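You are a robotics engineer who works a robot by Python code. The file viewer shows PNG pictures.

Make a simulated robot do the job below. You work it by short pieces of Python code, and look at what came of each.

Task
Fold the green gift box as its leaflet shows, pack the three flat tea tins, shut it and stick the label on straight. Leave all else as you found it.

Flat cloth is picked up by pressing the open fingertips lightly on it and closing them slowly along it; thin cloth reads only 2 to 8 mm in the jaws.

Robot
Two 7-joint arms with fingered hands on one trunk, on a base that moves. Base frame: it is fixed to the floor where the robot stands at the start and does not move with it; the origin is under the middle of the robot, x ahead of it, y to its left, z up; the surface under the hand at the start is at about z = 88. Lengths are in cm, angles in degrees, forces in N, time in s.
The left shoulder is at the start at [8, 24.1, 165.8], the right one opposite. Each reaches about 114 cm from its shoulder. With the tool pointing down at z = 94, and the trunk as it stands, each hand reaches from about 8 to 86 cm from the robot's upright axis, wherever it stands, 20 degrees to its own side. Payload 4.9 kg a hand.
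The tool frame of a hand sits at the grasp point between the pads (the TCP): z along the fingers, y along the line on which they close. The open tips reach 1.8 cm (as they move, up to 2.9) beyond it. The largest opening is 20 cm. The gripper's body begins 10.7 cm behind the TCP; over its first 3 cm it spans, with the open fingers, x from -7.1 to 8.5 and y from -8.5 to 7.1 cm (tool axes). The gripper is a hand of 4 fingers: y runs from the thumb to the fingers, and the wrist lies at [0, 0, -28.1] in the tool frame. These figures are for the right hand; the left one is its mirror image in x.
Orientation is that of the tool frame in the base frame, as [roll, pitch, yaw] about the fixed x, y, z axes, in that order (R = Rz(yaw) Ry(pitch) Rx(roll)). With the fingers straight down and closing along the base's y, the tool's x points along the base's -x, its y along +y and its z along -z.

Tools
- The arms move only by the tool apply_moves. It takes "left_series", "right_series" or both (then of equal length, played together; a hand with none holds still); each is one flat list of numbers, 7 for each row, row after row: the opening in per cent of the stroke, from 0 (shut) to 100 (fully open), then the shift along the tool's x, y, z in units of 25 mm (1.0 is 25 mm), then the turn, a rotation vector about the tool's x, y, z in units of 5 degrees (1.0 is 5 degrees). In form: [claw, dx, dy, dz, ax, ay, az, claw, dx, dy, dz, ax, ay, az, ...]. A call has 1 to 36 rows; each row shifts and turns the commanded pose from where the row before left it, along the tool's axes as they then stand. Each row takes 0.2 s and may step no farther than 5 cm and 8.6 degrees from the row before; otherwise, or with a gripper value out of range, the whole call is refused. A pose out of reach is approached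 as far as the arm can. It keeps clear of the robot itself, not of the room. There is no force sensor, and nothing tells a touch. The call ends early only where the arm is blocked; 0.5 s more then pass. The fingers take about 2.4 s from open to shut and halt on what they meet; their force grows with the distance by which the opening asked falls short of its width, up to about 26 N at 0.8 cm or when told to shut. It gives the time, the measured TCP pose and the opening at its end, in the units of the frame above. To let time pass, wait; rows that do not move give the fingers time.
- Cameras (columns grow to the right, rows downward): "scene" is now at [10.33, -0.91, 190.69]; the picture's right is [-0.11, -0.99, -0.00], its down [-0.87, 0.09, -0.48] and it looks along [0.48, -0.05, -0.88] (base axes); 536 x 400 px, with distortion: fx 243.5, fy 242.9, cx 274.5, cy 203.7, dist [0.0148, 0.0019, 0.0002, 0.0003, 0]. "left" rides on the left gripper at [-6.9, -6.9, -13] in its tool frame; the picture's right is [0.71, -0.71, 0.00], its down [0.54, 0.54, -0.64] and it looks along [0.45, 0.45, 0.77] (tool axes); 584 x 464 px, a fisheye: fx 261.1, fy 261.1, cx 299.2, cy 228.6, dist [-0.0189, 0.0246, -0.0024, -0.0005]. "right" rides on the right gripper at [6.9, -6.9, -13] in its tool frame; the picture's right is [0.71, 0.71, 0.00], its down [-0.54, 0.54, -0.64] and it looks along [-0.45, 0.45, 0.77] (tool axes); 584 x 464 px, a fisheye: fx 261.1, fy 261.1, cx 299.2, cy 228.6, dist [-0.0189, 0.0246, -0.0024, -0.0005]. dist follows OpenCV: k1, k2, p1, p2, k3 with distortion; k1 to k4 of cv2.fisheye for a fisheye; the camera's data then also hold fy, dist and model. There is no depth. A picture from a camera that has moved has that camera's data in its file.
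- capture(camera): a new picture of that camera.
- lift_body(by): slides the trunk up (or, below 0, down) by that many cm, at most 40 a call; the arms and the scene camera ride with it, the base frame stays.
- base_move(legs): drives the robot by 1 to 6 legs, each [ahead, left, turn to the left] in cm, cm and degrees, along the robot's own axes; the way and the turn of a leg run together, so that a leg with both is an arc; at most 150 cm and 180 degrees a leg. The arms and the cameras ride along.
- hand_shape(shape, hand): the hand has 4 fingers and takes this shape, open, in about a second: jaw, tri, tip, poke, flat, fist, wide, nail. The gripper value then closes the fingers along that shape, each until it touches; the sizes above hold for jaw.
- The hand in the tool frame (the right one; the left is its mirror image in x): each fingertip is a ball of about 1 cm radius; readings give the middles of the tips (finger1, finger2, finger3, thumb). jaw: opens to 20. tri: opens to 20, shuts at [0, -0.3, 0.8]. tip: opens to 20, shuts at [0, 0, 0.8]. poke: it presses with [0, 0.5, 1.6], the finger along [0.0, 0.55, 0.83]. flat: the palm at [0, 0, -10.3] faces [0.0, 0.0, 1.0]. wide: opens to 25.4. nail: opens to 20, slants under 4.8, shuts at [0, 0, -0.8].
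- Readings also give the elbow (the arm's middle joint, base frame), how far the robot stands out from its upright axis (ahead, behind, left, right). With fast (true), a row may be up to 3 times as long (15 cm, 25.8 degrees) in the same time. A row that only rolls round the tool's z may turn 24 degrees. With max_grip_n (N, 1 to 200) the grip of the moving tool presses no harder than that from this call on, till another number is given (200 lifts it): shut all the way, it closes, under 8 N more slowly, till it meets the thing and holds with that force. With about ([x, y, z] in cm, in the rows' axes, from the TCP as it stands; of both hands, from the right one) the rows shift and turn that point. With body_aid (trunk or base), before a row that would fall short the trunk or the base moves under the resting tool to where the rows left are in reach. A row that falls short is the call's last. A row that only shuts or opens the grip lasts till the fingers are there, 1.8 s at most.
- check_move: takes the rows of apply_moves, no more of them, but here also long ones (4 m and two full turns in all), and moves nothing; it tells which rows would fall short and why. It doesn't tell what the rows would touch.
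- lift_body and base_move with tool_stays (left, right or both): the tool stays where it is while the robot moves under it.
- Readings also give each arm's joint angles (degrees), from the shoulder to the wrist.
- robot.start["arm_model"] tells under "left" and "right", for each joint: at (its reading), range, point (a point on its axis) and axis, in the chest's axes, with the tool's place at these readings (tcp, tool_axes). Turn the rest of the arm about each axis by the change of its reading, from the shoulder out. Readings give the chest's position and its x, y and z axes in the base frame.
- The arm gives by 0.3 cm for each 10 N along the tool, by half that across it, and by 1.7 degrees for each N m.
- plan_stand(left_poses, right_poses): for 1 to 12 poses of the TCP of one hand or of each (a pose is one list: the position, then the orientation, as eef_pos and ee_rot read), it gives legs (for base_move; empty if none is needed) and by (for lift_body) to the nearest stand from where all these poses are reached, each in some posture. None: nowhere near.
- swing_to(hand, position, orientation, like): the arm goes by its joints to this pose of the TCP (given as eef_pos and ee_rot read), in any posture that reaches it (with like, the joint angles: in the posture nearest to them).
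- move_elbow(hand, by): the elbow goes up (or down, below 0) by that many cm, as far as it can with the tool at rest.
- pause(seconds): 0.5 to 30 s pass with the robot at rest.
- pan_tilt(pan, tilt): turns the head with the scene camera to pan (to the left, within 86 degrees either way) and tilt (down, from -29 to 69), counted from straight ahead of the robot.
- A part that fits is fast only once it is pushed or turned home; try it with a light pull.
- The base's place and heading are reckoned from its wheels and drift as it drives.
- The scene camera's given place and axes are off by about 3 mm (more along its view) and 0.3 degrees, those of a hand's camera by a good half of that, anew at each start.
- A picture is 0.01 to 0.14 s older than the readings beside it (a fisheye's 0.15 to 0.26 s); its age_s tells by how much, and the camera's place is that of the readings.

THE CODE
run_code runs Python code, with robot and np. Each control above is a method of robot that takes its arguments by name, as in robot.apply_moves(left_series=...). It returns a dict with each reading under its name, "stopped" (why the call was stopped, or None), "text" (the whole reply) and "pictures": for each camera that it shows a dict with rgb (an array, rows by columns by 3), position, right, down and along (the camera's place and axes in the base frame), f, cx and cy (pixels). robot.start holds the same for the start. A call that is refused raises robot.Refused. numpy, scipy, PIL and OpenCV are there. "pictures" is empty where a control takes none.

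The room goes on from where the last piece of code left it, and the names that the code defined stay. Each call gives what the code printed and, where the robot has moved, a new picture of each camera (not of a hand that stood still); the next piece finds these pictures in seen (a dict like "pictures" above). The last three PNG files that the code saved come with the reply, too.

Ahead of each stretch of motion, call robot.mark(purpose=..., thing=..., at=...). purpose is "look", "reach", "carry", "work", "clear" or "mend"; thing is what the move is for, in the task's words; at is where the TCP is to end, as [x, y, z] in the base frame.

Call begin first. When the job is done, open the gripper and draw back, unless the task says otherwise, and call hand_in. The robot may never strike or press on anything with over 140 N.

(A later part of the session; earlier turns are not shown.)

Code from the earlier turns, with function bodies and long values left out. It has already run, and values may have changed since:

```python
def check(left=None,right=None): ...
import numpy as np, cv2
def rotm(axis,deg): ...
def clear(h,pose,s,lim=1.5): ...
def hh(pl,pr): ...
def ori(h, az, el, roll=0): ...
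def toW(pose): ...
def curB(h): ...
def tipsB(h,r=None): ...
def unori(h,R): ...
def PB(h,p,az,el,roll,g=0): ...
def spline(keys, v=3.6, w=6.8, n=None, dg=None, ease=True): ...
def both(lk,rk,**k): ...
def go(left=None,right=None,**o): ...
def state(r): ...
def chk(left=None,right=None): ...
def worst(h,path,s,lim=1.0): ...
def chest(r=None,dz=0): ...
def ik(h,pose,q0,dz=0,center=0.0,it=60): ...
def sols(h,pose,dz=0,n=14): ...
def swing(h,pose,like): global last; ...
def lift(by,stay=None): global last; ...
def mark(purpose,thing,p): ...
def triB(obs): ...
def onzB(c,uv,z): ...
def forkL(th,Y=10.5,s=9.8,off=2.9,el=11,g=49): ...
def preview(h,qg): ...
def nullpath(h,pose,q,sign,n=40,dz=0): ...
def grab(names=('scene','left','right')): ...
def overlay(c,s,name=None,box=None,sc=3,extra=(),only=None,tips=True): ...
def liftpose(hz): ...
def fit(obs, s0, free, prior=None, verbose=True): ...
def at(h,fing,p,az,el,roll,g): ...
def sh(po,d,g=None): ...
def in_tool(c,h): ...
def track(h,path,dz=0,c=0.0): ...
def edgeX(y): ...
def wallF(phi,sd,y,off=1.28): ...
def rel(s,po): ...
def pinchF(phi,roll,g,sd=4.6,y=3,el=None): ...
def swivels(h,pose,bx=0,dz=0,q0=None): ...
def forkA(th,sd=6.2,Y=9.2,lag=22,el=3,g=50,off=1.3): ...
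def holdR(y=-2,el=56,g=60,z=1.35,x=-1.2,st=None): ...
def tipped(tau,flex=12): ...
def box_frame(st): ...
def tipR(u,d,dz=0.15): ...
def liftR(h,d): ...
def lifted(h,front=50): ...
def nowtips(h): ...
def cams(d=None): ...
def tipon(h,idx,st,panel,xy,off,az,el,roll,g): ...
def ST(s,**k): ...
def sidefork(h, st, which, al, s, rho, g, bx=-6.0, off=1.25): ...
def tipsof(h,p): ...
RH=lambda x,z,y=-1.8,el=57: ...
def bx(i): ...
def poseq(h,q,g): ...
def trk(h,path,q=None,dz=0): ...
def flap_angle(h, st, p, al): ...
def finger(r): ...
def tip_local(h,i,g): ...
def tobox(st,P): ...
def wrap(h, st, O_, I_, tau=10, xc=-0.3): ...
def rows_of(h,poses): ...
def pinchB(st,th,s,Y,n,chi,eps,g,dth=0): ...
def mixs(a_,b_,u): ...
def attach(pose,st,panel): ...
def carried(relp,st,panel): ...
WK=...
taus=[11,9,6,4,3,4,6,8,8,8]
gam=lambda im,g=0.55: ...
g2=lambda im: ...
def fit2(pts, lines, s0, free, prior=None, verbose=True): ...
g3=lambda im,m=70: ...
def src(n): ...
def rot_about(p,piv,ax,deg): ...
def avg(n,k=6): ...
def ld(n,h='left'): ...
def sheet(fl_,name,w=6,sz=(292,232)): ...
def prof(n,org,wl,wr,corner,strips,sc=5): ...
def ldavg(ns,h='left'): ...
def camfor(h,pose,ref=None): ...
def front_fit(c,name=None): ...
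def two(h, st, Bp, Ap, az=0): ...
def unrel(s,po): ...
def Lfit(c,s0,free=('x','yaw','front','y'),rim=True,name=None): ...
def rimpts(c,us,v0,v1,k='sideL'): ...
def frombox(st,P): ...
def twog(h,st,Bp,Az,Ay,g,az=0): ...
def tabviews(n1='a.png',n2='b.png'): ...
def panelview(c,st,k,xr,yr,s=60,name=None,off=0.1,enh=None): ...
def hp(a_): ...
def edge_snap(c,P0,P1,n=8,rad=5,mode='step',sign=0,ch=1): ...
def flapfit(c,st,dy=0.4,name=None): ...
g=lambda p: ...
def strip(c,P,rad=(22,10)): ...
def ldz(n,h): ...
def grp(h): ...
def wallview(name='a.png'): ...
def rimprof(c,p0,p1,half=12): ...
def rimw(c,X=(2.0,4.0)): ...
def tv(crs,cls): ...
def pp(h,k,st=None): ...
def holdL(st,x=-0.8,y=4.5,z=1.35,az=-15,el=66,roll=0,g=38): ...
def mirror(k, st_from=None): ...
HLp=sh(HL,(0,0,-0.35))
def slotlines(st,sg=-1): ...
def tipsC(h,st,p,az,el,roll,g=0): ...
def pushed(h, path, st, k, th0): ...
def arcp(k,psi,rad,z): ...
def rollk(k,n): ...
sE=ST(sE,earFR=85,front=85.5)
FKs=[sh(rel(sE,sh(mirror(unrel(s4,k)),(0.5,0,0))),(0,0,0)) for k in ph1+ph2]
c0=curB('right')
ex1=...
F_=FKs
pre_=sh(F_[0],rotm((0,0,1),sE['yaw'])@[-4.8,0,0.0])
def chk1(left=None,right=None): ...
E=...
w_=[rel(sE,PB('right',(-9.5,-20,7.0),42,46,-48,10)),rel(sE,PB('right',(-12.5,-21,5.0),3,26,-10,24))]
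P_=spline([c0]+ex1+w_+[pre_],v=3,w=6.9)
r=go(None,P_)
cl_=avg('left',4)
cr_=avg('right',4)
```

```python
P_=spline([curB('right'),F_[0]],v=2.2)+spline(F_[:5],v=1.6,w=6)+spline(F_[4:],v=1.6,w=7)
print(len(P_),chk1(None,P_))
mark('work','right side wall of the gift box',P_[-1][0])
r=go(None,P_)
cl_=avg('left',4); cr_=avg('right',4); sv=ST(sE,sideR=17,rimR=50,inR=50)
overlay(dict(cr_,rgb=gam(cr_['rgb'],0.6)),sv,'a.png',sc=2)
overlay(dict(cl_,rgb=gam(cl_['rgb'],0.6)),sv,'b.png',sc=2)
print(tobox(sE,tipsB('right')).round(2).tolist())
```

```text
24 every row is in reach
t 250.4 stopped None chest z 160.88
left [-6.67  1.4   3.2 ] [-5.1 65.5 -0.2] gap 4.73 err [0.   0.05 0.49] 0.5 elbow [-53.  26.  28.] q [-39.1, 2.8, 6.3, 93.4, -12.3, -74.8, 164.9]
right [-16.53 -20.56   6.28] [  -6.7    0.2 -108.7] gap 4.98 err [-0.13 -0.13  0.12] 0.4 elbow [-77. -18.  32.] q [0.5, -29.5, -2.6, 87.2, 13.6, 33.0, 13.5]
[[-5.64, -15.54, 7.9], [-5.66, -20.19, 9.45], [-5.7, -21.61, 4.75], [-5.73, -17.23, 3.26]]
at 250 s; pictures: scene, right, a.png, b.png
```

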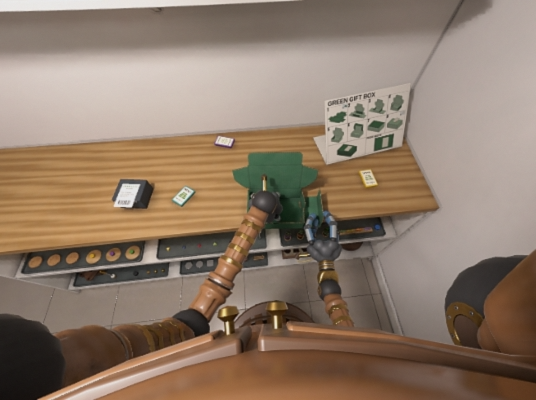

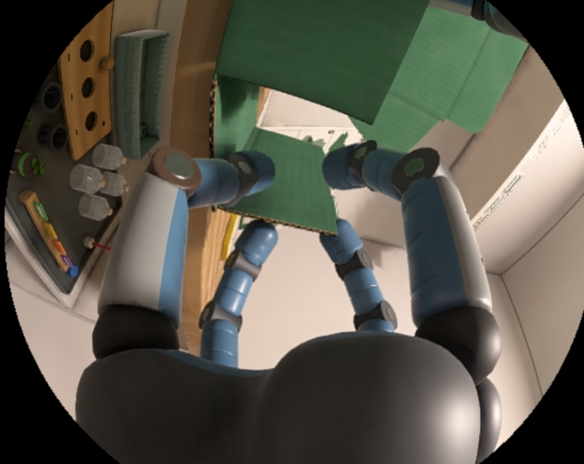

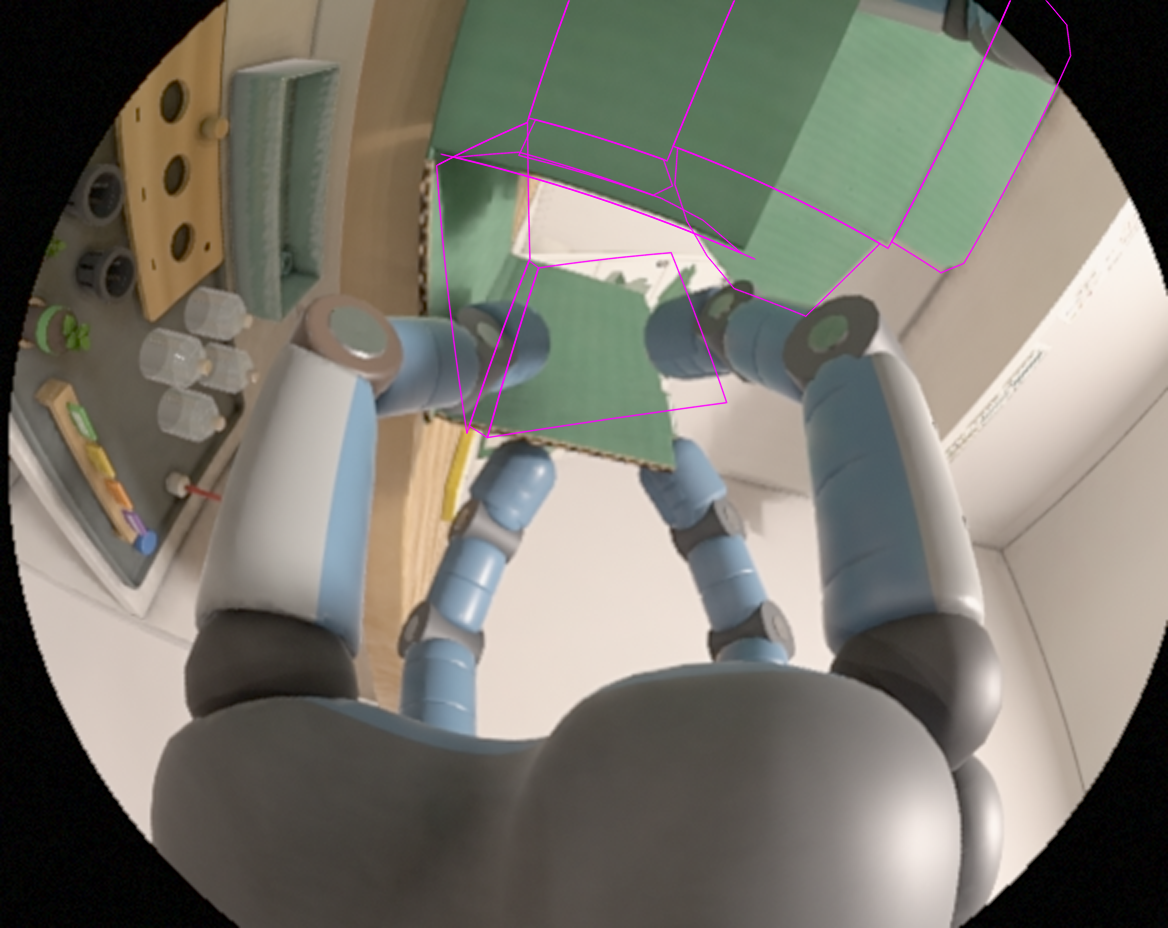

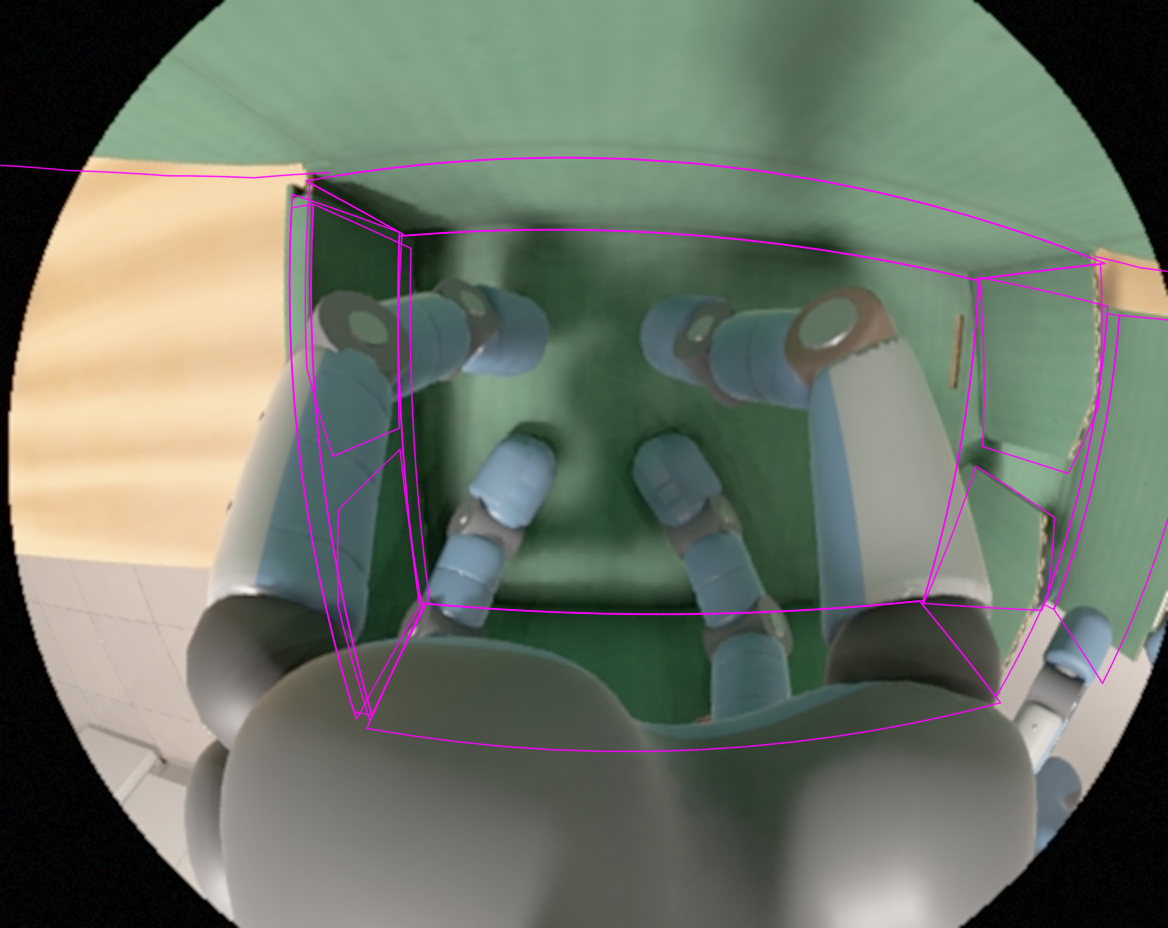

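```python
WR=[wrap('right',sE,O_,I_,tau=t_) for (O_,I_,_,_),t_ in zip(WK,taus)]
for n in(1,-1): print(n,unori('right',rollk(WR[0],n)[1]))
nR=[n for n in(1,-1) if unori('right',rollk(WR[0],n)[1])[2]<0][0]
WR=[rollk(k,nR) for k in WR]
for k,(O_,I_,al,ph) in zip(WR,WK):
    sv=ST(sE,sideR=al,rimR=ph/2,inR=ph/2,earBR=90 if al>60 else 83,earFR=90 if al>60 else 86)
    print(unori('right',k[1]),round(k[2]),clear('right',k,sv,1.0),hh(HLp,k))
c0=curB('right'); Rz_=rotm((0,0,1),sE['yaw'])
o1=sh(F_[7],Rz_@[-1.2,-0.5,0.3]); o2=sh(F_[7],Rz_@[-5.0,-2.0,0.8]); o2[1]=ori('right',-6.5,5,-72)
pre2=sh(WR[0],Rz_@[0,-3.6,0.6])
for azw,elw in((3,26),(6,28),(0,24),(10,30),(8,22),(14,26)):
    o3=rel(sE,PB('right',(-11.5,-26,7.0),azw,elw,-78,22)); o4=rel(sE,PB('right',(-8.0,-31,6.5),44,34,-86,20))
    P_=spline([c0,o1,o2,o3,o4,pre2],v=3,w=6.9); PW=spline([pre2]+WR[:9],v=2,w=6,dg=6)
    Q,E,err,mg=trk('right',P_+PW); print(azw,elw,len(P_),Q[len(P_)].round(0),Q[-1].round(0),round(mg),abs(np.diff(Q,axis=0)).max(0).round(0)); print('   ',chk1(None,P_+PW))
print(worst('right',P_[5:],ST(sE,sideR=12,rimR=16,inR=16),1.5))
```

```text
1 [71.4 24.3 85. ]
-1 [ 71.4  24.3 -95. ]
[ 71.4  24.3 -95. ] 20 {'inR': (-0.53, 12)} 21.6
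[ 73.6  24.3 -94.1] 27 {'inR': (-0.89, 13)} 14.9
[ 76.9  24.8 -92.8] 35 {'sideR': (0.46, 55), 'inR': (-0.91, 12)} 9.5
[ 78.8  31.6 -92.5] 47 {'earBR': (0.81, 41), 'earFR': (0.33, 55), 'sideR': (0.08, 55), 'inR': (-0.32, 13)} 5.1
[ 79.1  46.8 -93.2] 50 {'earBR': (0.62, 41), 'earFR': (0.32, 55), 'sideR': (0.07, 55), 'inR': (-0.28, 13)} 3.5
[ 75.2  61.  -97.3] 49 {'earBR': (0.61, 41), 'earFR': (0.33, 55), 'sideR': (0.08, 55), 'inR': (-0.44, 13)} 2.6
[  58.1   75.9 -114.8] 44 {'earBR': (0.56, 41), 'earFR': (0.38, 55), 'sideR': (0.13, 55), 'inR': (-0.4, 13)} 1.7
[  11.4   81.6 -161.9] 37 {'front': (0.87, 7), 'earBR': (0.49, 41), 'earFR': (0.45, 55), 'sideR': (0.2, 55), 'inR': (-0.21, 13)} 1.0
[-23.   81.7 163.3] 24 {'base': (0.99, 13), 'front': (0.99, 5), 'earBR': (0.46, 41), 'earFR': (0.48, 55), 'sideR': (0.21, 41), 'inR': (0.04, 13)} 0.2
[-19.6  81.8 166.7] 12 {'earBR': (0.36, 41), 'earFR': (0.38, 55), 'sideR': (0.11, 41), 'inR': (0.11, 13)} 1.0
3 26 27 [-106.  -60.   48.   61.  -14.   58.   87.] [-107.  -21.   83.   99. -164.   91.  171.] 0 [15.  8.  7.  7. 19. 15. 18.]
    right hand would fall short: row 25, 26 (row 25: joint 1, 5 at its end (1 is at the shoulder); short by 0.4 cm and 2.0 degrees; another posture of the arm reaches the last pose; with body_aid the robot looks for a place from which the rows are in reach)
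6 28 27 [-106.  -60.   48.   61.  -14.   58.   86.] [-107.  -21.   83.   99. -164.   91.  171.] 0 [14.  8.  7.  7. 19. 14. 18.]
    right hand would fall short: row 25, 26 (row 25: joint 1, 5 at its end (1 is at the shoulder); short by 0.4 cm and 2.0 degrees; another posture of the arm reaches the last pose; with body_aid the robot looks for a place from which the rows are in reach)
0 24 27 [-106.  -60.   48.   61.  -15.   58.   87.] [-107.  -21.   83.   99. -164.   91.  171.] 0 [15.  8.  7.  8. 19. 15. 18.]
    right hand would fall short: row 25, 26 (row 25: joint 1, 5 at its end (1 is at the shoulder); short by 0.4 cm and 2.0 degrees; another posture of the arm reaches the last pose; with body_aid the robot looks for a place from which the rows are in reach)
10 30 27 [-106.  -60.   47.   61.  -14.   58.   86.] [-107.  -21.   83.   99. -164.   91.  171.] 0 [14.  8.  6.  7. 19. 13. 18.]
    right hand would fall short: row 25, 26 (row 25: joint 1, 5 at its end (1 is at the shoulder); short by 0.4 cm and 2.0 degrees; another posture of the arm reaches the last pose; with body_aid the robot looks for a place from which the rows are in reach)
8 22 25 [-106.  -60.   49.   61.  -16.   58.   87.] [-107.  -21.   83.   99. -164.   91.  171.] 0 [13.  8.  6.  7. 17. 11. 15.]
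    right hand would fall short: row 24, 25 (row 24: joint 1, 5 at its end (1 is at the shoulder); short by 0.4 cm and 2.0 degrees; another posture of the arm reaches the last pose; with body_aid the robot looks for a place from which the rows are in reach)
14 26 25 [-106.  -60.   48.   61.  -15.   58.   87.] [-107.  -21.   83.   99. -164.   91.  171.] 0 [13.  8.  6.  7. 17. 11. 15.]
    right hand would fall short: row 24, 25 (row 24: joint 1, 5 at its end (1 is at the shoulder); short by 0.4 cm and 2.0 degrees; another posture of the arm reaches the last pose; with body_aid the robot looks for a place from which the rows are in reach)
{'sideR': (0.96, 51, 0), 'rimR': (0.47, 41, 0), 'inR': (-0.47, 26, 1)}
at 250 s; pictures: scene
```

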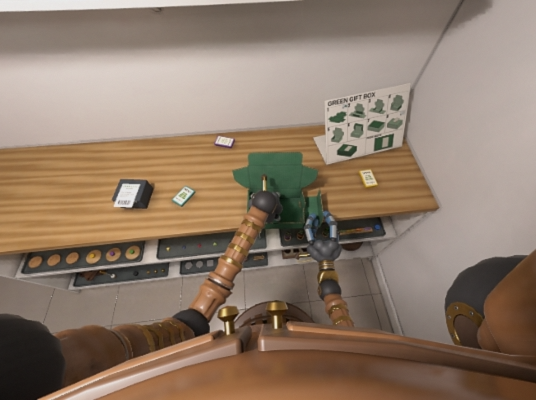

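```python
def Ipt(al,ph,d,off=1.15):
    A_=np.radians(al); e=lambda t:np.array([np.cos(t),np.sin(t)])
    H=np.array([11.9,0.15])+7.35*e(A_)+0.64*e(A_+np.radians(ph/2)); t=A_+np.radians(ph)
    return H+d*e(t)+off*e(t-np.pi/2)
def Opt(al,s,off=1.25):
    A_=np.radians(al); return np.array([11.9+s*np.cos(A_)+off*np.sin(A_),0.15+s*np.sin(A_)-off*np.cos(A_)])
WK2=[((26.3,2.2),Ipt(12,32,5.0),12,32,11,-0.3),((20.3,2.7),Ipt(38,50,3.6),38,50,9,-0.3),((15.8,3.9),Ipt(64,52,3.8),64,52,6,-0.3),((13.25,4.7),Ipt(90,52,4.0),90,52,4,-0.3),((13.15,4.9),Ipt(90,72,4.0),90,72,4,-0.3),((13.15,4.8),Ipt(90,93,4.0),90,93,4,-0.3),((13.15,4.3),Ipt(90,118,4.0),90,118,7,0),((13.15,3.4),Ipt(90,141,4.1),90,141,11,0.4),((13.15,2.7),Ipt(90,158,4.2),90,158,16,1.0),((13.15,2.6),Ipt(90,170,4.2),90,170,20,1.5)]
WR=[rollk(wrap('right',sE,O_,I_,tau=t_,xc=xc_),nR) for O_,I_,_,_,t_,xc_ in WK2]
for k,(O_,I_,al,ph,_,_) in zip(WR,WK2):
    sv=ST(sE,sideR=al,rimR=ph/2,inR=ph/2,earBR=90 if al>60 else 83,earFR=90 if al>60 else 86)
    print(np.round(I_,1),unori('right',k[1]),round(k[2]),clear('right',k,sv,1.0),hh(HLp,k))
print(tobox(sE,tipsof('right',WR[-1])).round(1))
pre2=sh(WR[0],Rz_@[0,-3.6,0.6])
o2=sh(F_[7],Rz_@[-5.0,-2.0,0.8]); o2[1]=ori('right',-5,8,-72)
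for azw,elw,az4,el4 in((5,38,40,42),(2,38,35,46),(8,40,40,46),(4,34,30,44),(0,36,30,46),(6,44,45,42)):
    o3=rel(sE,PB('right',(-11.5,-25,7.0),azw,elw,-78,22)); o4=rel(sE,PB('right',(-8.0,-30.5,6.8),az4,el4,-86,20))
    P_=spline([c0,o1,o2,o3,o4,pre2],v=3,w=6.9); PW=spline([pre2]+WR,v=2,w=6,dg=6)
    Q,E,err,mg=trk('right',P_+PW); print(azw,elw,len(P_),Q[len(P_)].round(0),Q[-1].round(0),round(mg),abs(np.diff(Q,axis=0)).max(0).round(0)); print('   ',chk1(None,P_+PW))
```

```text
[24.1  4.6] [  68.6   41.9 -100. ] 13 {'inR': (-1.04, 9), 'table': (0.99, 55)} 21.1
[19.3  8.8] [ 74.4   9.6 -91.5] 34 {'inR': (-0.48, 13), 'table': (0.37, 33)} 15.5
[14.5 11.3] [ 77.4  10.  -91.1] 43 {'sideR': (0.48, 55), 'inR': (-0.41, 13)} 10.2
[ 9.2 11.4] [ 78.8  31.1 -92.4] 46 {'earBR': (0.76, 41), 'earFR': (0.28, 55), 'sideR': (0.03, 55), 'inR': (-0.31, 13)} 5.3
[ 8.1 10.3] [ 78.   42.8 -93.7] 43 {'earBR': (0.61, 41), 'earFR': (0.23, 55), 'sideR': (-0.02, 55), 'inR': (-0.31, 13)} 4.5
[7.4 8.9] [ 76.6  54.5 -95.6] 40 {'earBR': (0.56, 41), 'earFR': (0.28, 55), 'sideR': (0.03, 55), 'inR': (-0.28, 13)} 3.9
[7.3 7. ] [  67.    64.6 -105. ] 36 {'earBR': (0.58, 41), 'earFR': (0.26, 55), 'sideR': (0.01, 55), 'inR': (-0.31, 13)} 3.4
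[7.8 5.3] [  52.9   68.  -118.8] 30 {'earBR': (0.6, 41), 'earFR': (0.24, 55), 'sideR': (-0.01, 55), 'inR': (-0.22, 13)} 4.0
[8.6 4.2] [  40.5   66.2 -130.5] 24 {'earBR': (0.62, 41), 'earFR': (0.22, 55), 'sideR': (-0.03, 55), 'inR': (-0.04, 13)} 4.9
[9.4 3.6] [  29.3   65.1 -141.5] 17 {'base': (0.98, 55), 'earBR': (0.46, 55), 'earFR': (0.25, 55), 'sideR': (-0.0, 55), 'inR': (-0.03, 27), 'table': (0.96, 55)} 4.5
[[ -0.3  -9.2   3. ]
 [  3.3  -9.6   4.3]
 [  3.3 -13.3   3.2]
 [ -0.3 -13.    2. ]]
5 38 29 [-85. -39.  78.  79.  90. -66. -55.] [-102.  -40.   62.  103.   29.  -59.    7.] 1 [10.  6.  8.  8.  9. 15.  9.]
    every row is in reach
2 38 29 [-84. -25.  94.  79.  74. -81. -57.] [-86. -24.  64. 103.  24. -68. -12.] 2 [ 9.  6.  8.  8.  9. 15.  9.]
    every row is in reach
8 40 28 [-84. -35.  82.  79.  86. -70. -55.] [-98. -35.  63. 103.  28. -62.   1.] 4 [ 8.  6.  8.  8.  8. 15.  9.]
    every row is in reach
4 34 27 [-86. -41.  75.  79.  94. -63. -55.] [-103.  -41.   61.  103.   30.  -58.    9.] 0 [11.  5.  9.  8.  9. 15.  9.]
    every row is in reach
0 36 29 [-84. -23.  97.  79.  72. -83. -58.] [-84. -21.  64. 103.  23. -69. -15.] 1 [10.  6.  9.  8.  9. 15.  8.]
    every row is in reach
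6 44 31 [-84. -24.  97.  79.  72. -82. -58.] [-84. -22.  64. 103.  23. -69. -15.] 1 [ 9.  4.  8.  8.  9. 15. 10.]
    every row is in reach
at 250 s; pictures: scene
```

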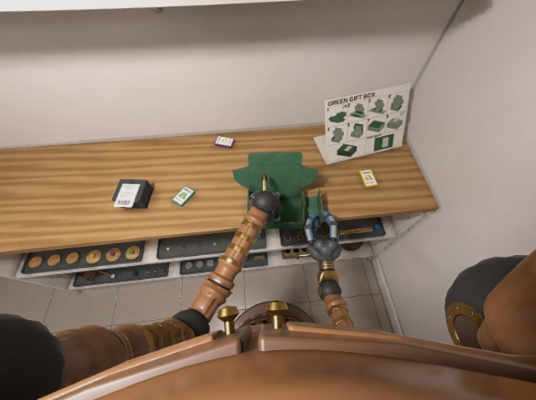

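```python
WK2[0]=((26.5,2.4),(24.7,6.3),12,32,11,-0.3); WK2[1]=((20.3,3.1),(18.1,7.9),38,55,9,-0.3); WK2[2]=((15.8,4.2),(13.1,10.0),64,56,6,-0.3)
WR=[rollk(wrap('right',sE,O_,I_,tau=t_,xc=xc_),nR) for O_,I_,_,_,t_,xc_ in WK2]
pre2=sh(WR[0],Rz_@[0,-4.2,0.5])
o3=rel(sE,PB('right',(-12,-26,7.0),7,39,-78,22)); o4=rel(sE,PB('right',(-8.5,-31.5,6.8),41,42,-86,20))
P_=spline([c0,o1,o2,o3,o4,pre2],v=3,w=6.9); PW=spline([pre2]+WR,v=2,w=6,dg=6)
print(len(P_),chk1(None,P_),chk1(None,P_+PW))
for i,p in enumerate(P_):
    d=clear('right',p,ST(sE,sideR=12,rimR=16,inR=16),1.2); print(i,d) if d else None
```

```text
29 every row is in reach every row is in reach
0 {'sideR': (-0.66, 51), 'inR': (-0.87, 41)}
1 {'sideR': (-0.42, 51), 'rimR': (0.97, 41), 'inR': (-1.01, 41)}
2 {'sideR': (-0.13, 51), 'rimR': (0.56, 41), 'inR': (-0.77, 41)}
3 {'sideR': (0.19, 51), 'rimR': (0.33, 41), 'inR': (-0.55, 41)}
4 {'sideR': (0.49, 51), 'rimR': (0.28, 41), 'inR': (-0.34, 41)}
5 {'sideR': (0.78, 51), 'rimR': (0.4, 41), 'inR': (-0.1, 41)}
6 {'sideR': (1.02, 53), 'rimR': (0.67, 41), 'inR': (-0.33, 26)}
7 {'sideR': (1.14, 53), 'rimR': (1.09, 41), 'inR': (-0.55, 27)}
at 250 s; pictures: scene
```

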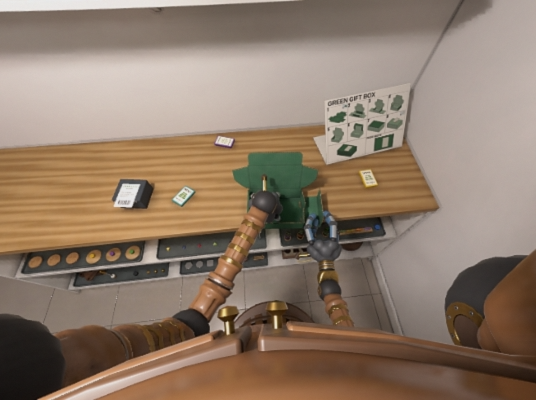

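```python
mark('reach','right side wall of the gift box',pre2[0])
r=go(None,P_)
cl_=avg('left',4); cr_=avg('right',4); sv=ST(sE,sideR=12,rimR=16,inR=16)
overlay(dict(cr_,rgb=gam(cr_['rgb'],0.6)),sv,'a.png',sc=2)
overlay(dict(cl_,rgb=gam(cl_['rgb'],0.6)),sv,'b.png',sc=2)
print(chk1(None,PW))
```

```text
t 256.9 stopped None chest z 160.78
left [-6.68  1.35  3.19] [-5.  65.5 -0.2] gap 4.73 err [-0.01 -0.    0.48] 0.5 elbow [-53.  26.  28.] q [-39.0, 2.6, 6.3, 93.8, -12.2, -74.9, 164.8]
right [-12.09 -33.33   5.13] [ 71.2  24.4 -94.9] gap 4.11 err [-0.24 -0.31 -0.05] 0.3 elbow [-55. -46.  37.] q [-90.9, -37.7, 84.2, 62.2, 111.5, -75.8, -71.5]
every row is in reach
at 257 s; pictures: scene, right, a.png, b.png
```

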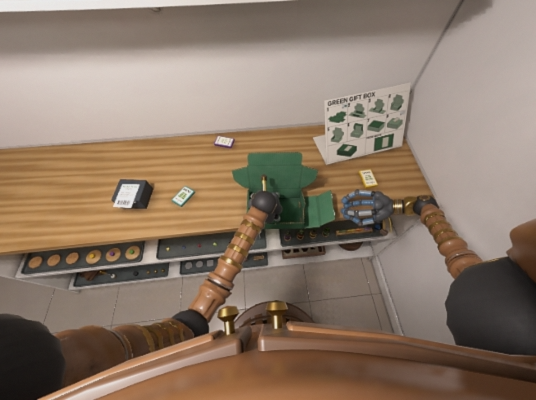

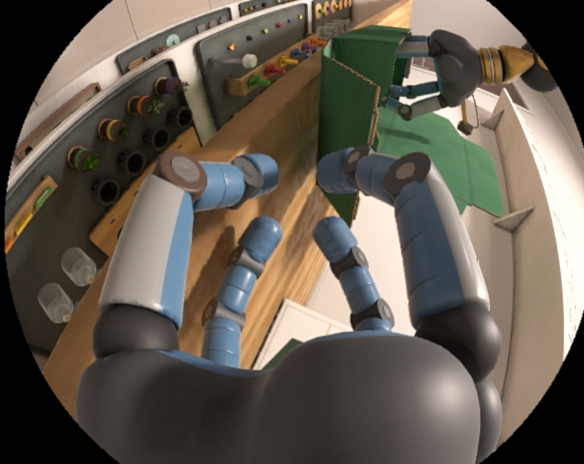

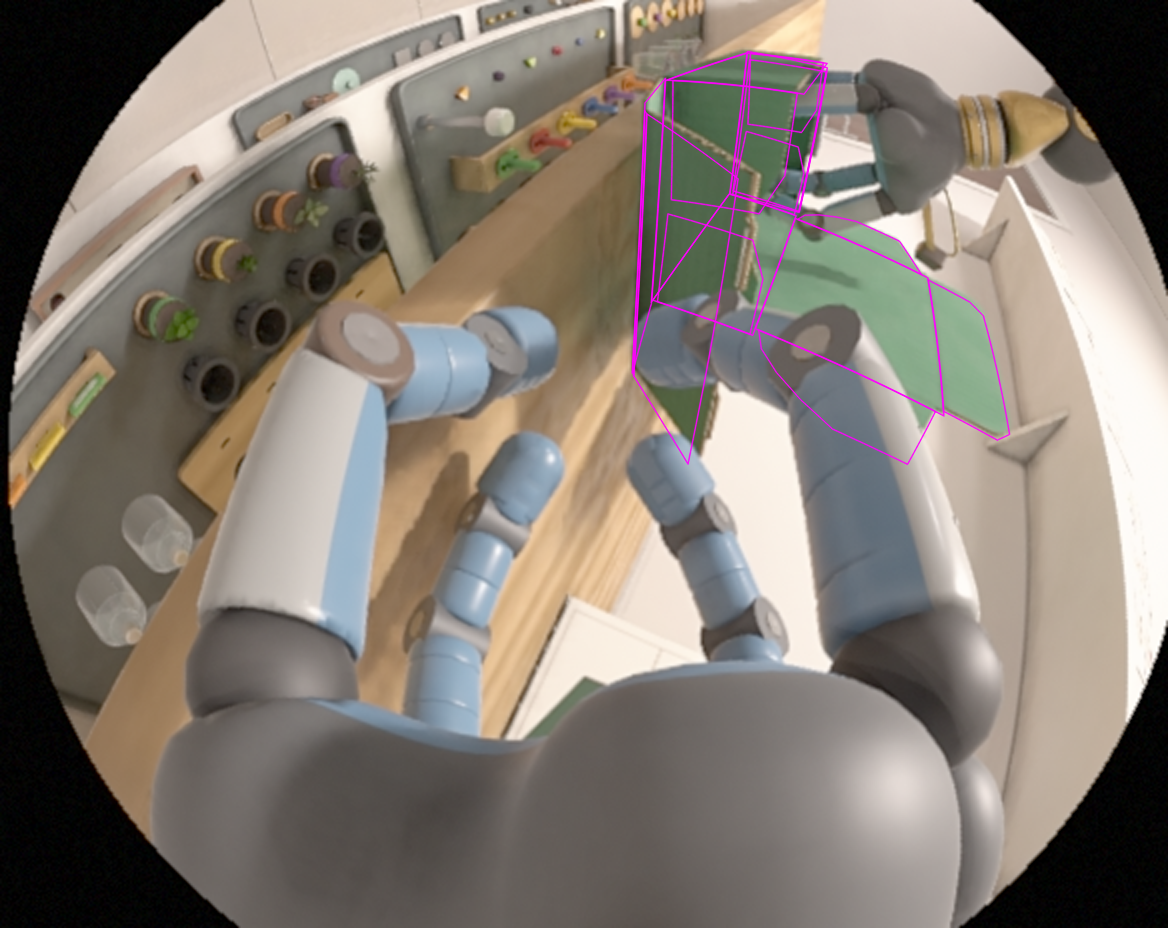

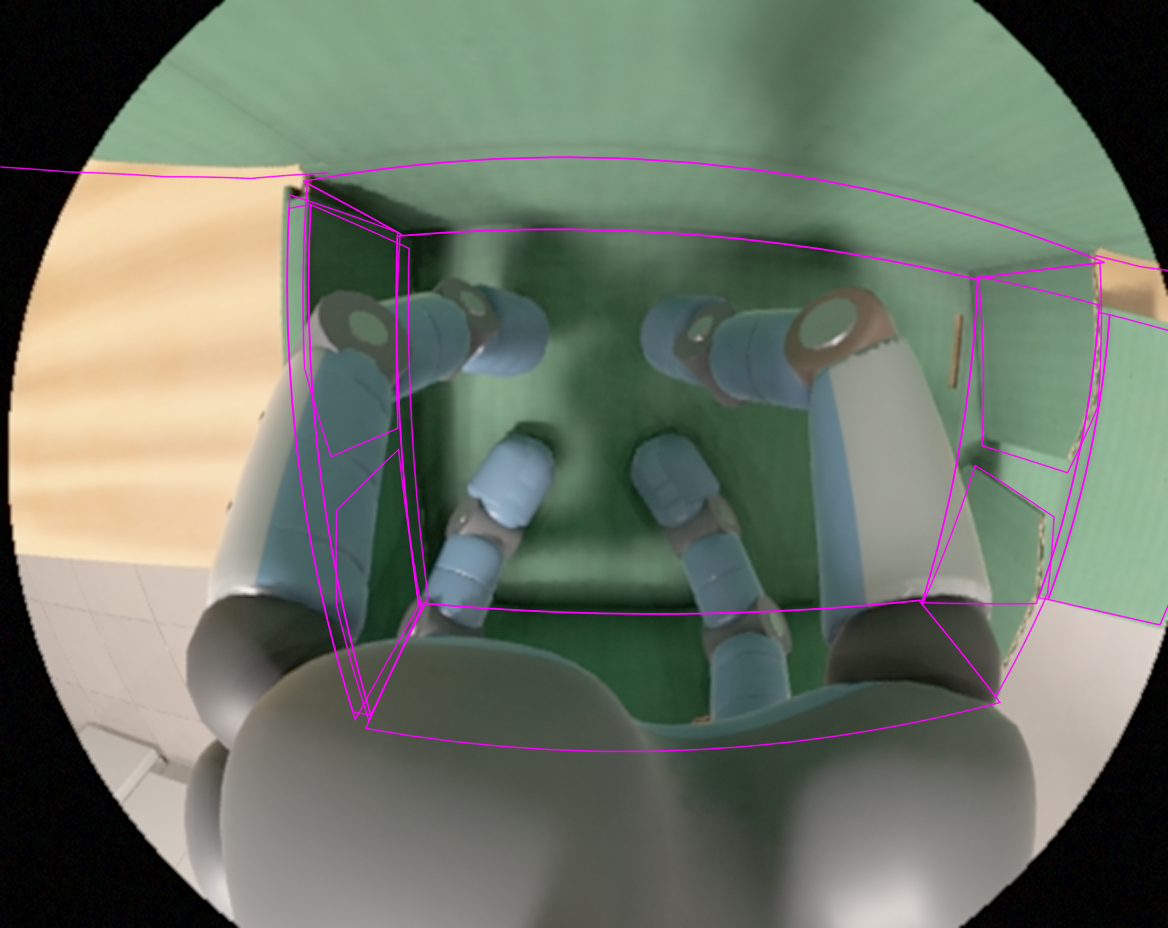

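```python
PW=spline([curB('right')]+WR[:5],v=2,w=6,dg=6); print(len(PW),chk1(None,PW))
mark('work','right side wall of the gift box',PW[-1][0])
r=go(None,PW)
cl_=avg('left',4); cr_=avg('right',4); sv=ST(sE,sideR=89,rimR=36,inR=36,earBR=90,earFR=90)
overlay(dict(cr_,rgb=gam(cr_['rgb'],0.6)),sv,'a.png',sc=2)
overlay(dict(cl_,rgb=gam(cl_['rgb'],0.6)),sv,'b.png',sc=2)
print(tobox(sE,tipsB('right')).round(2).tolist())
```

```text
13 every row is in reach
t 260.0 stopped None chest z 160.78
left [-6.66  1.4   3.18] [-4.5 65.5  0.5] gap 4.78 err [0.01 0.04 0.47] 0.5 elbow [-52.  25.  28.] q [-39.1, 2.7, 6.3, 93.7, -12.3, -75.0, 164.9]
right [ -9.66 -13.86   8.27] [ 78.5  42.7 -93.4] gap 8.22 err [-0.09 -0.03  0.1 ] 0.3 elbow [-52. -47.  39.] q [-97.5, -42.4, 69.7, 92.6, 86.1, -56.6, -32.2]
[[-4.23, -7.9, 10.49], [2.72, -8.8, 10.27], [2.75, -13.08, 5.77], [-3.63, -12.77, 5.29]]
at 260 s; pictures: scene, right, a.png, b.png
```

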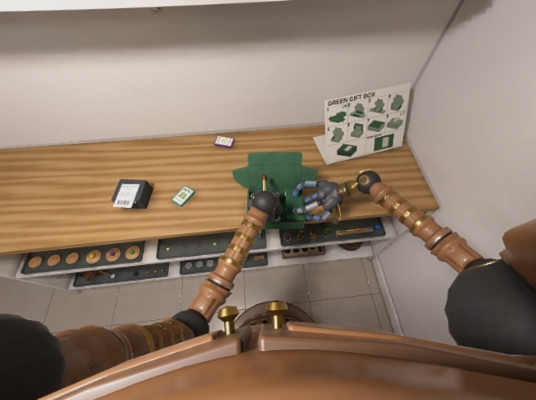

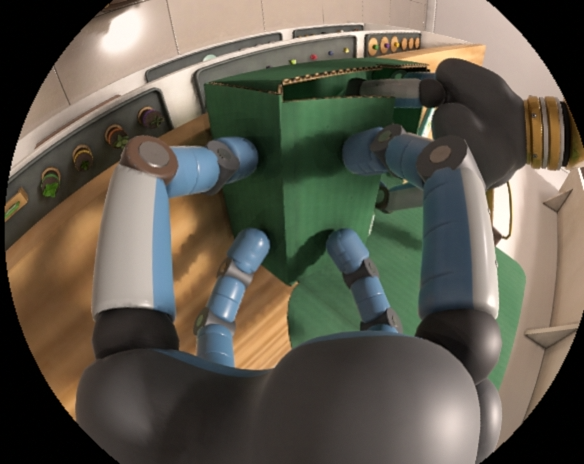

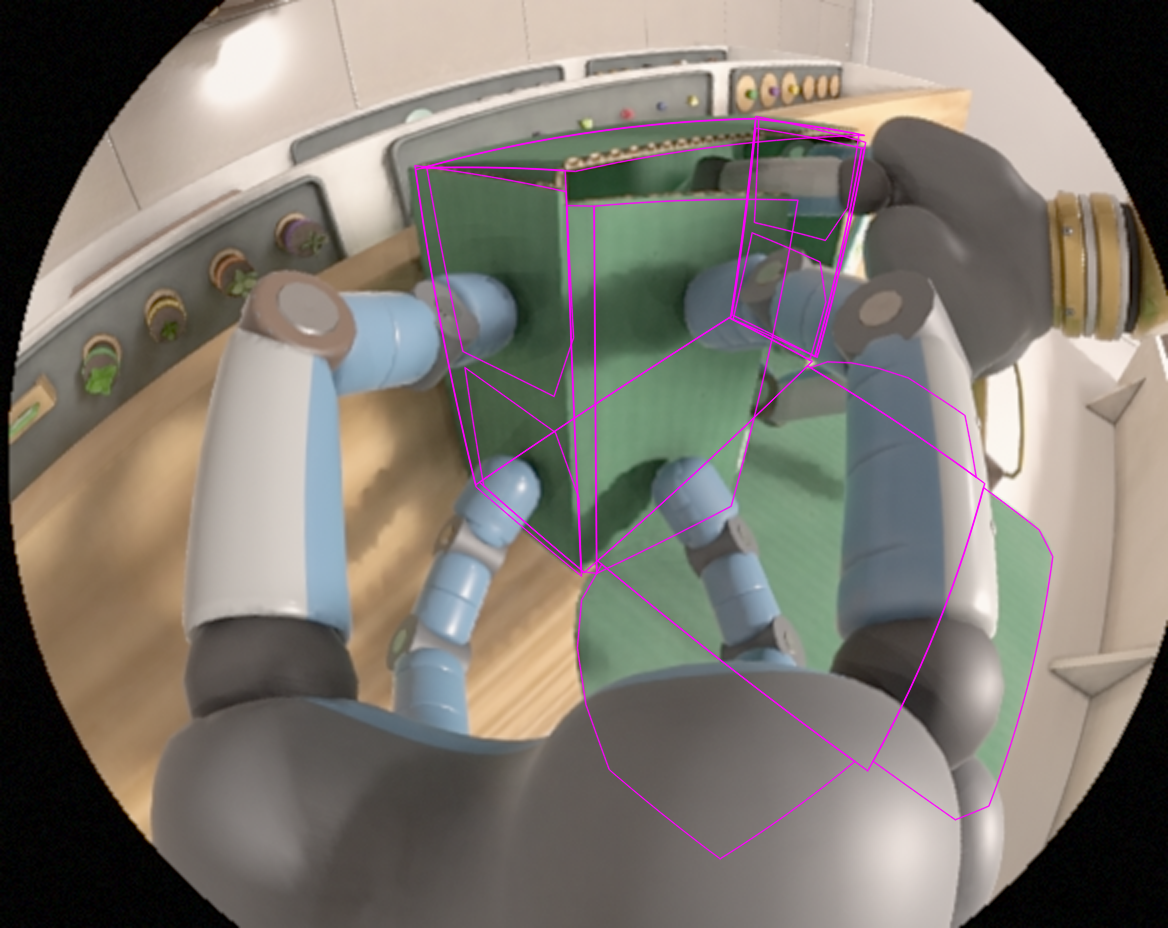

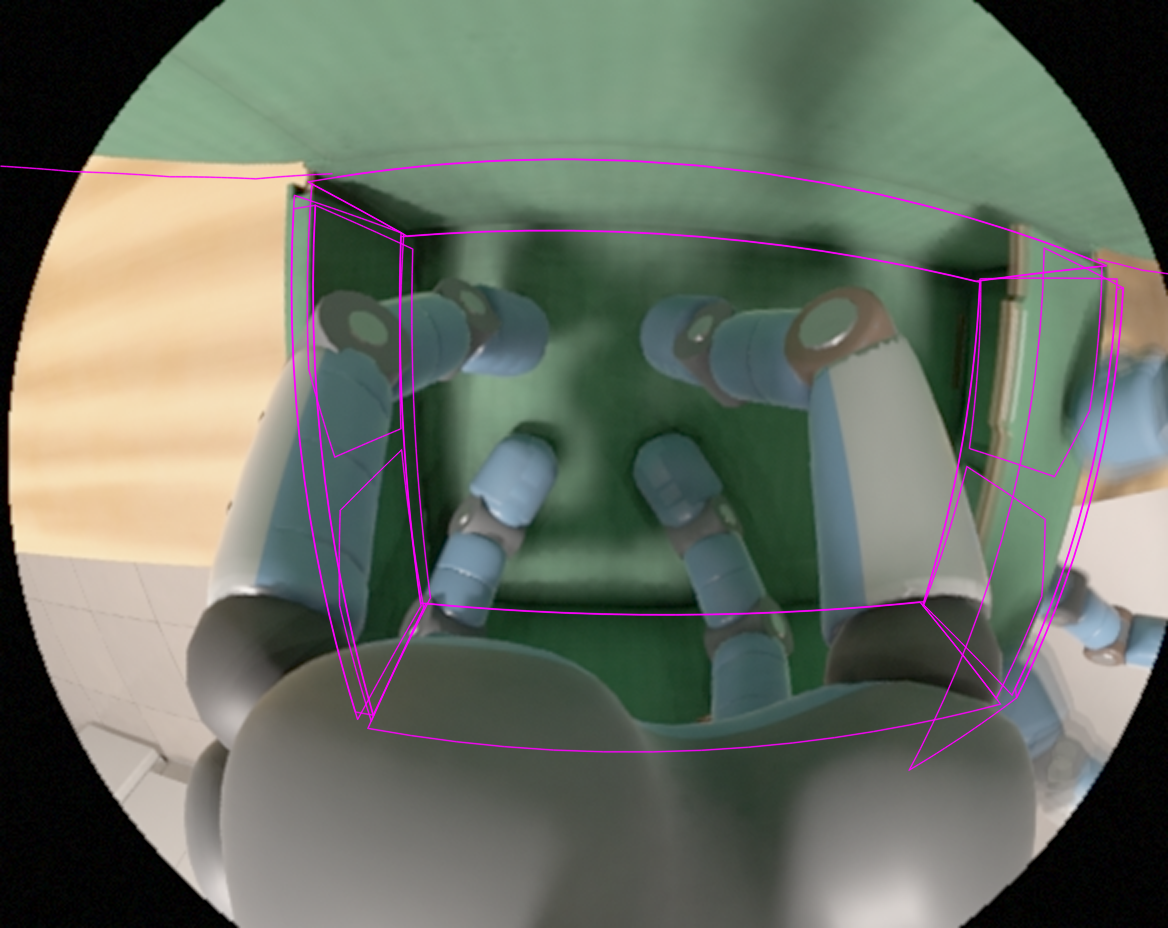

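```python
PW=spline([curB('right')]+WR[5:8],v=1.2,w=5.5,dg=3); print(len(PW),chk1(None,PW))
mark('work','right inner wall of the gift box',PW[-1][0])
r=go(None,PW)
cl_=avg('left',6); cr_=avg('right',4); sv=ST(sE,sideR=89,rimR=72,inR=72,earBR=90,earFR=90)
overlay(dict(cr_,rgb=gam(cr_['rgb'],0.6)),sv,'a.png',sc=2)
overlay(dict(cl_,rgb=gam(cl_['rgb'],0.5)),sv,'b.png',box=(400,80,584,380),sc=5)
print(tobox(sE,tipsB('right')).round(2).tolist(),tobox(sE,tipsof('right',PW[-1])).round(2).tolist())
```

```text
7 every row is in reach
t 262.3 stopped None chest z 160.74
left [-6.59  1.38  3.18] [-5.5 65.6 -0.5] gap 4.71 err [0.08 0.03 0.47] 0.4 elbow [-52.  25.  28.] q [-39.1, 2.7, 6.3, 93.7, -12.0, -74.9, 164.8]
right [ -9.03 -13.59   5.13] [  54.2   67.7 -117.3] gap 6.59 err [-0.11 -0.13  0.06] 0.6 elbow [-53. -40.  33.] q [-95.9, -29.7, 70.9, 103.0, 38.0, -72.2, -10.2]
[[-1.9, -8.3, 5.17], [2.46, -8.7, 6.04], [2.35, -13.04, 4.52], [-2.29, -12.97, 3.36]] [[-2.37, -7.65, 4.74], [3.17, -8.0, 5.76], [3.17, -13.33, 3.91], [-2.37, -12.97, 2.89]]
at 263 s; pictures: scene, right, a.png, b.png
```

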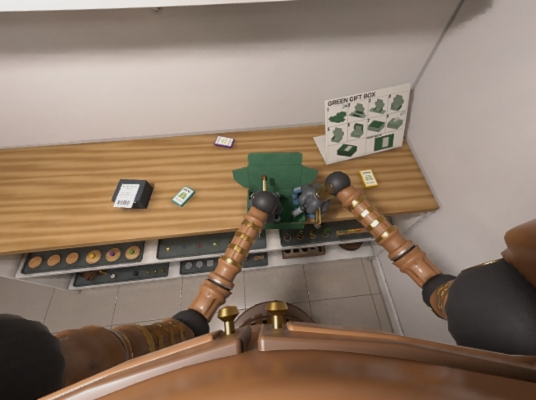

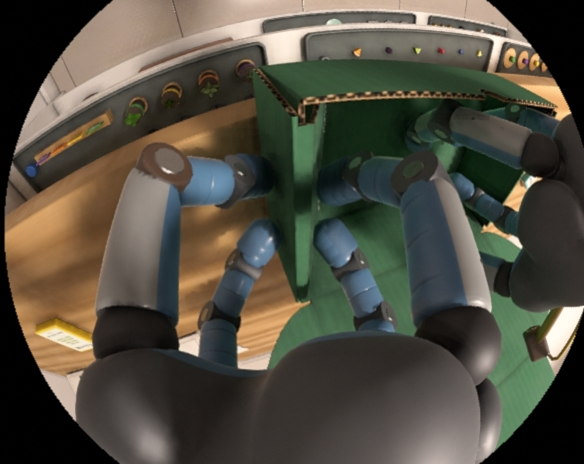

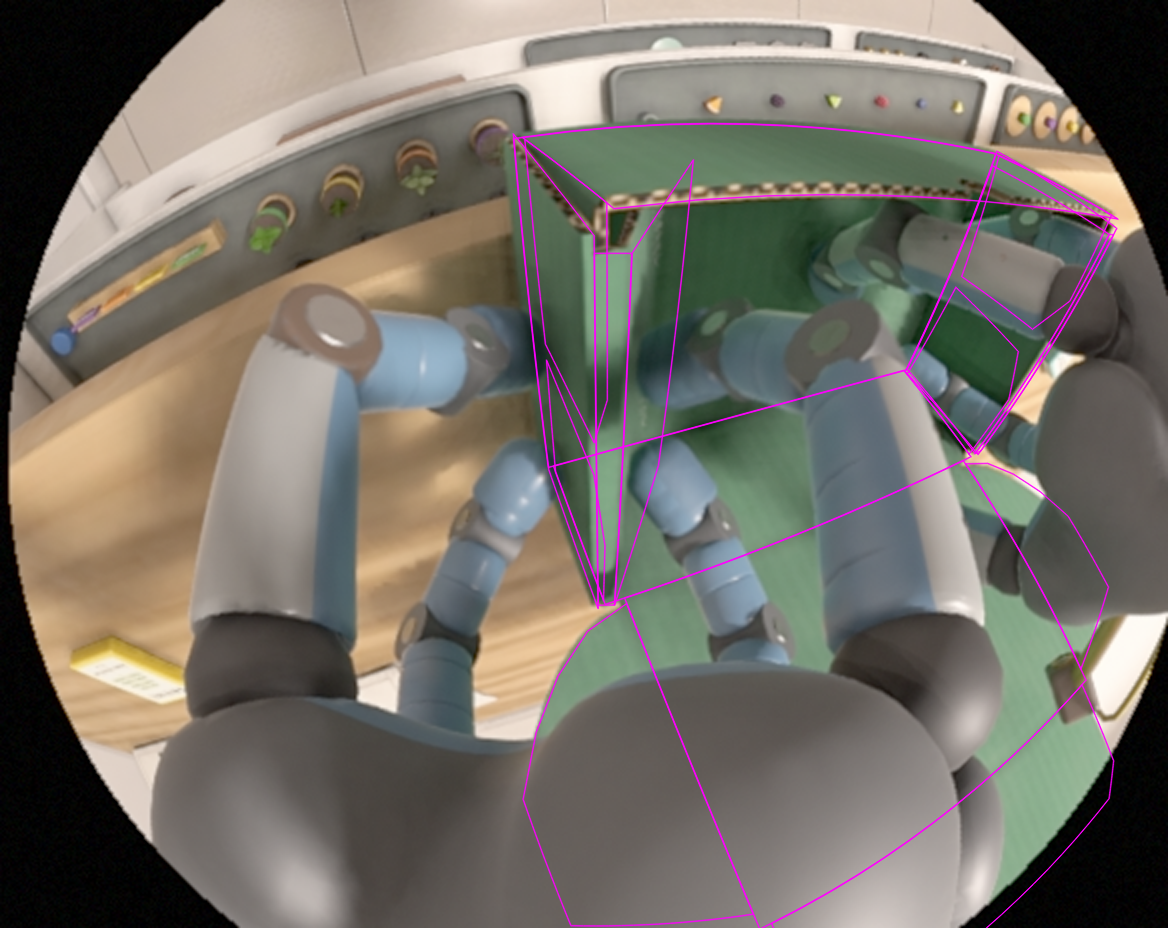

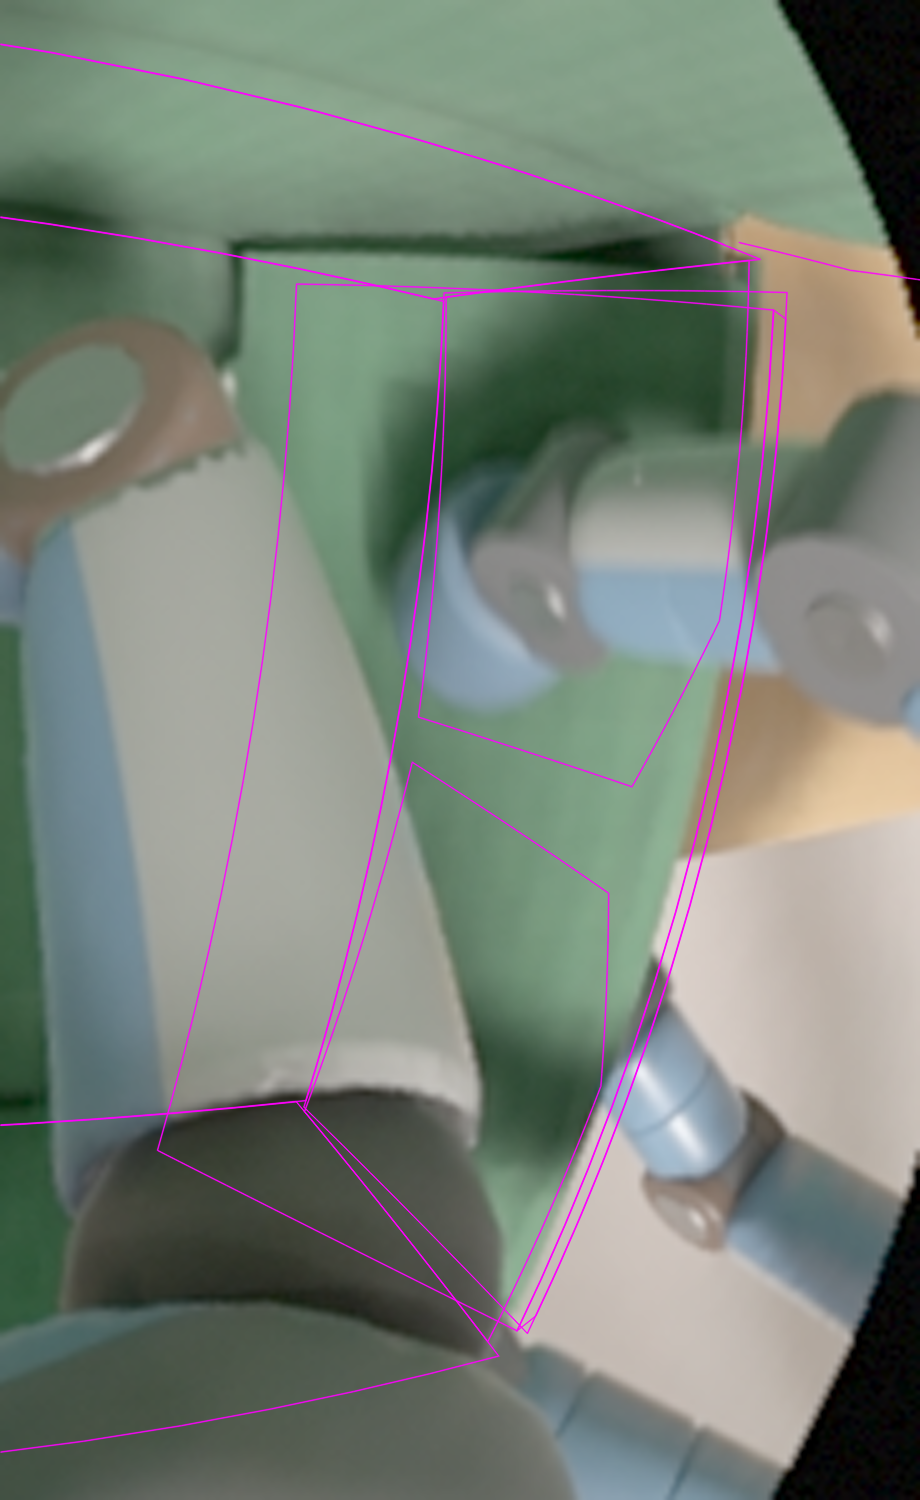

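```python
def twoR(Bp,Az,Ay,g,az=0): return rollk(twog('right',sE,Bp,Az,Ay,g,az),nR)
T1=twoR((-0.3,9.25,3.7),6.8,9.5,30,6); T2=twoR((0.4,9.85,4.3),9.2,10.2,37,4); T3=twoR((0.9,10.55,4.45),9.4,11.5,38,7)
for k,ph in((WR[8],158),(T1,168),(T2,174),(T3,180)):
    sv=ST(sE,sideR=90,rimR=ph/2,inR=ph/2,earBR=90,earFR=90)
    print(unori('right',k[1]),tobox(sE,tipsof('right',k)).round(1).tolist(),clear('right',k,sv,1.2),hh(HLp,k))
PT=spline([curB('right'),WR[8],T1,T2,T3],v=1.0,w=5.5,dg=3.5); print(len(PT),chk1(None,PT))
Q,E,err,mg=trk('right',PT); print(Q[-1].round(0),mg)
```

```text
[  40.5   66.2 -130.5] [[-1.3, -8.4, 3.5], [3.3, -8.8, 4.8], [3.3, -13.4, 3.3], [-1.3, -12.9, 2.1]] {'base': (1.07, 55), 'earBR': (0.62, 41), 'earFR': (0.22, 55), 'sideR': (-0.03, 55), 'inR': (-0.04, 13), 'table': (1.08, 55)} 4.9
[-15.7  56.6 174.9] [[-0.3, -9.2, 3.7], [4.4, -9.5, 6.8], [3.9, -15.1, 7.1], [-0.8, -14.9, 4.0]] {'earBR': (1.07, 27), 'rimR': (0.9, 27), 'inR': (0.04, 13)} 0.7
[ -10.2   42.5 -179.5] [[0.4, -9.8, 4.3], [4.9, -10.2, 9.2], [4.4, -16.8, 9.2], [-0.1, -16.5, 4.3]] {'front': (0.55, 3), 'earBR': (0.73, 13), 'earFR': (1.0, 13), 'sideR': (0.97, 13), 'rimR': (0.76, 27), 'inR': (-0.04, 13)} 2.7
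[ -13.1   43.1 -176.4] [[0.9, -10.6, 4.4], [5.4, -11.5, 9.4], [4.4, -18.2, 9.1], [-0.2, -17.2, 4.1]] {'earBR': (0.02, 13), 'earFR': (0.78, 12), 'sideR': (0.27, 13), 'rimR': (0.67, 27), 'inR': (-0.38, 13)} 3.1
12 every row is in reach
[-84. -30.  44. 109. -22. -63.  26.] 10.79415893962657
at 263 s; pictures: scene
```

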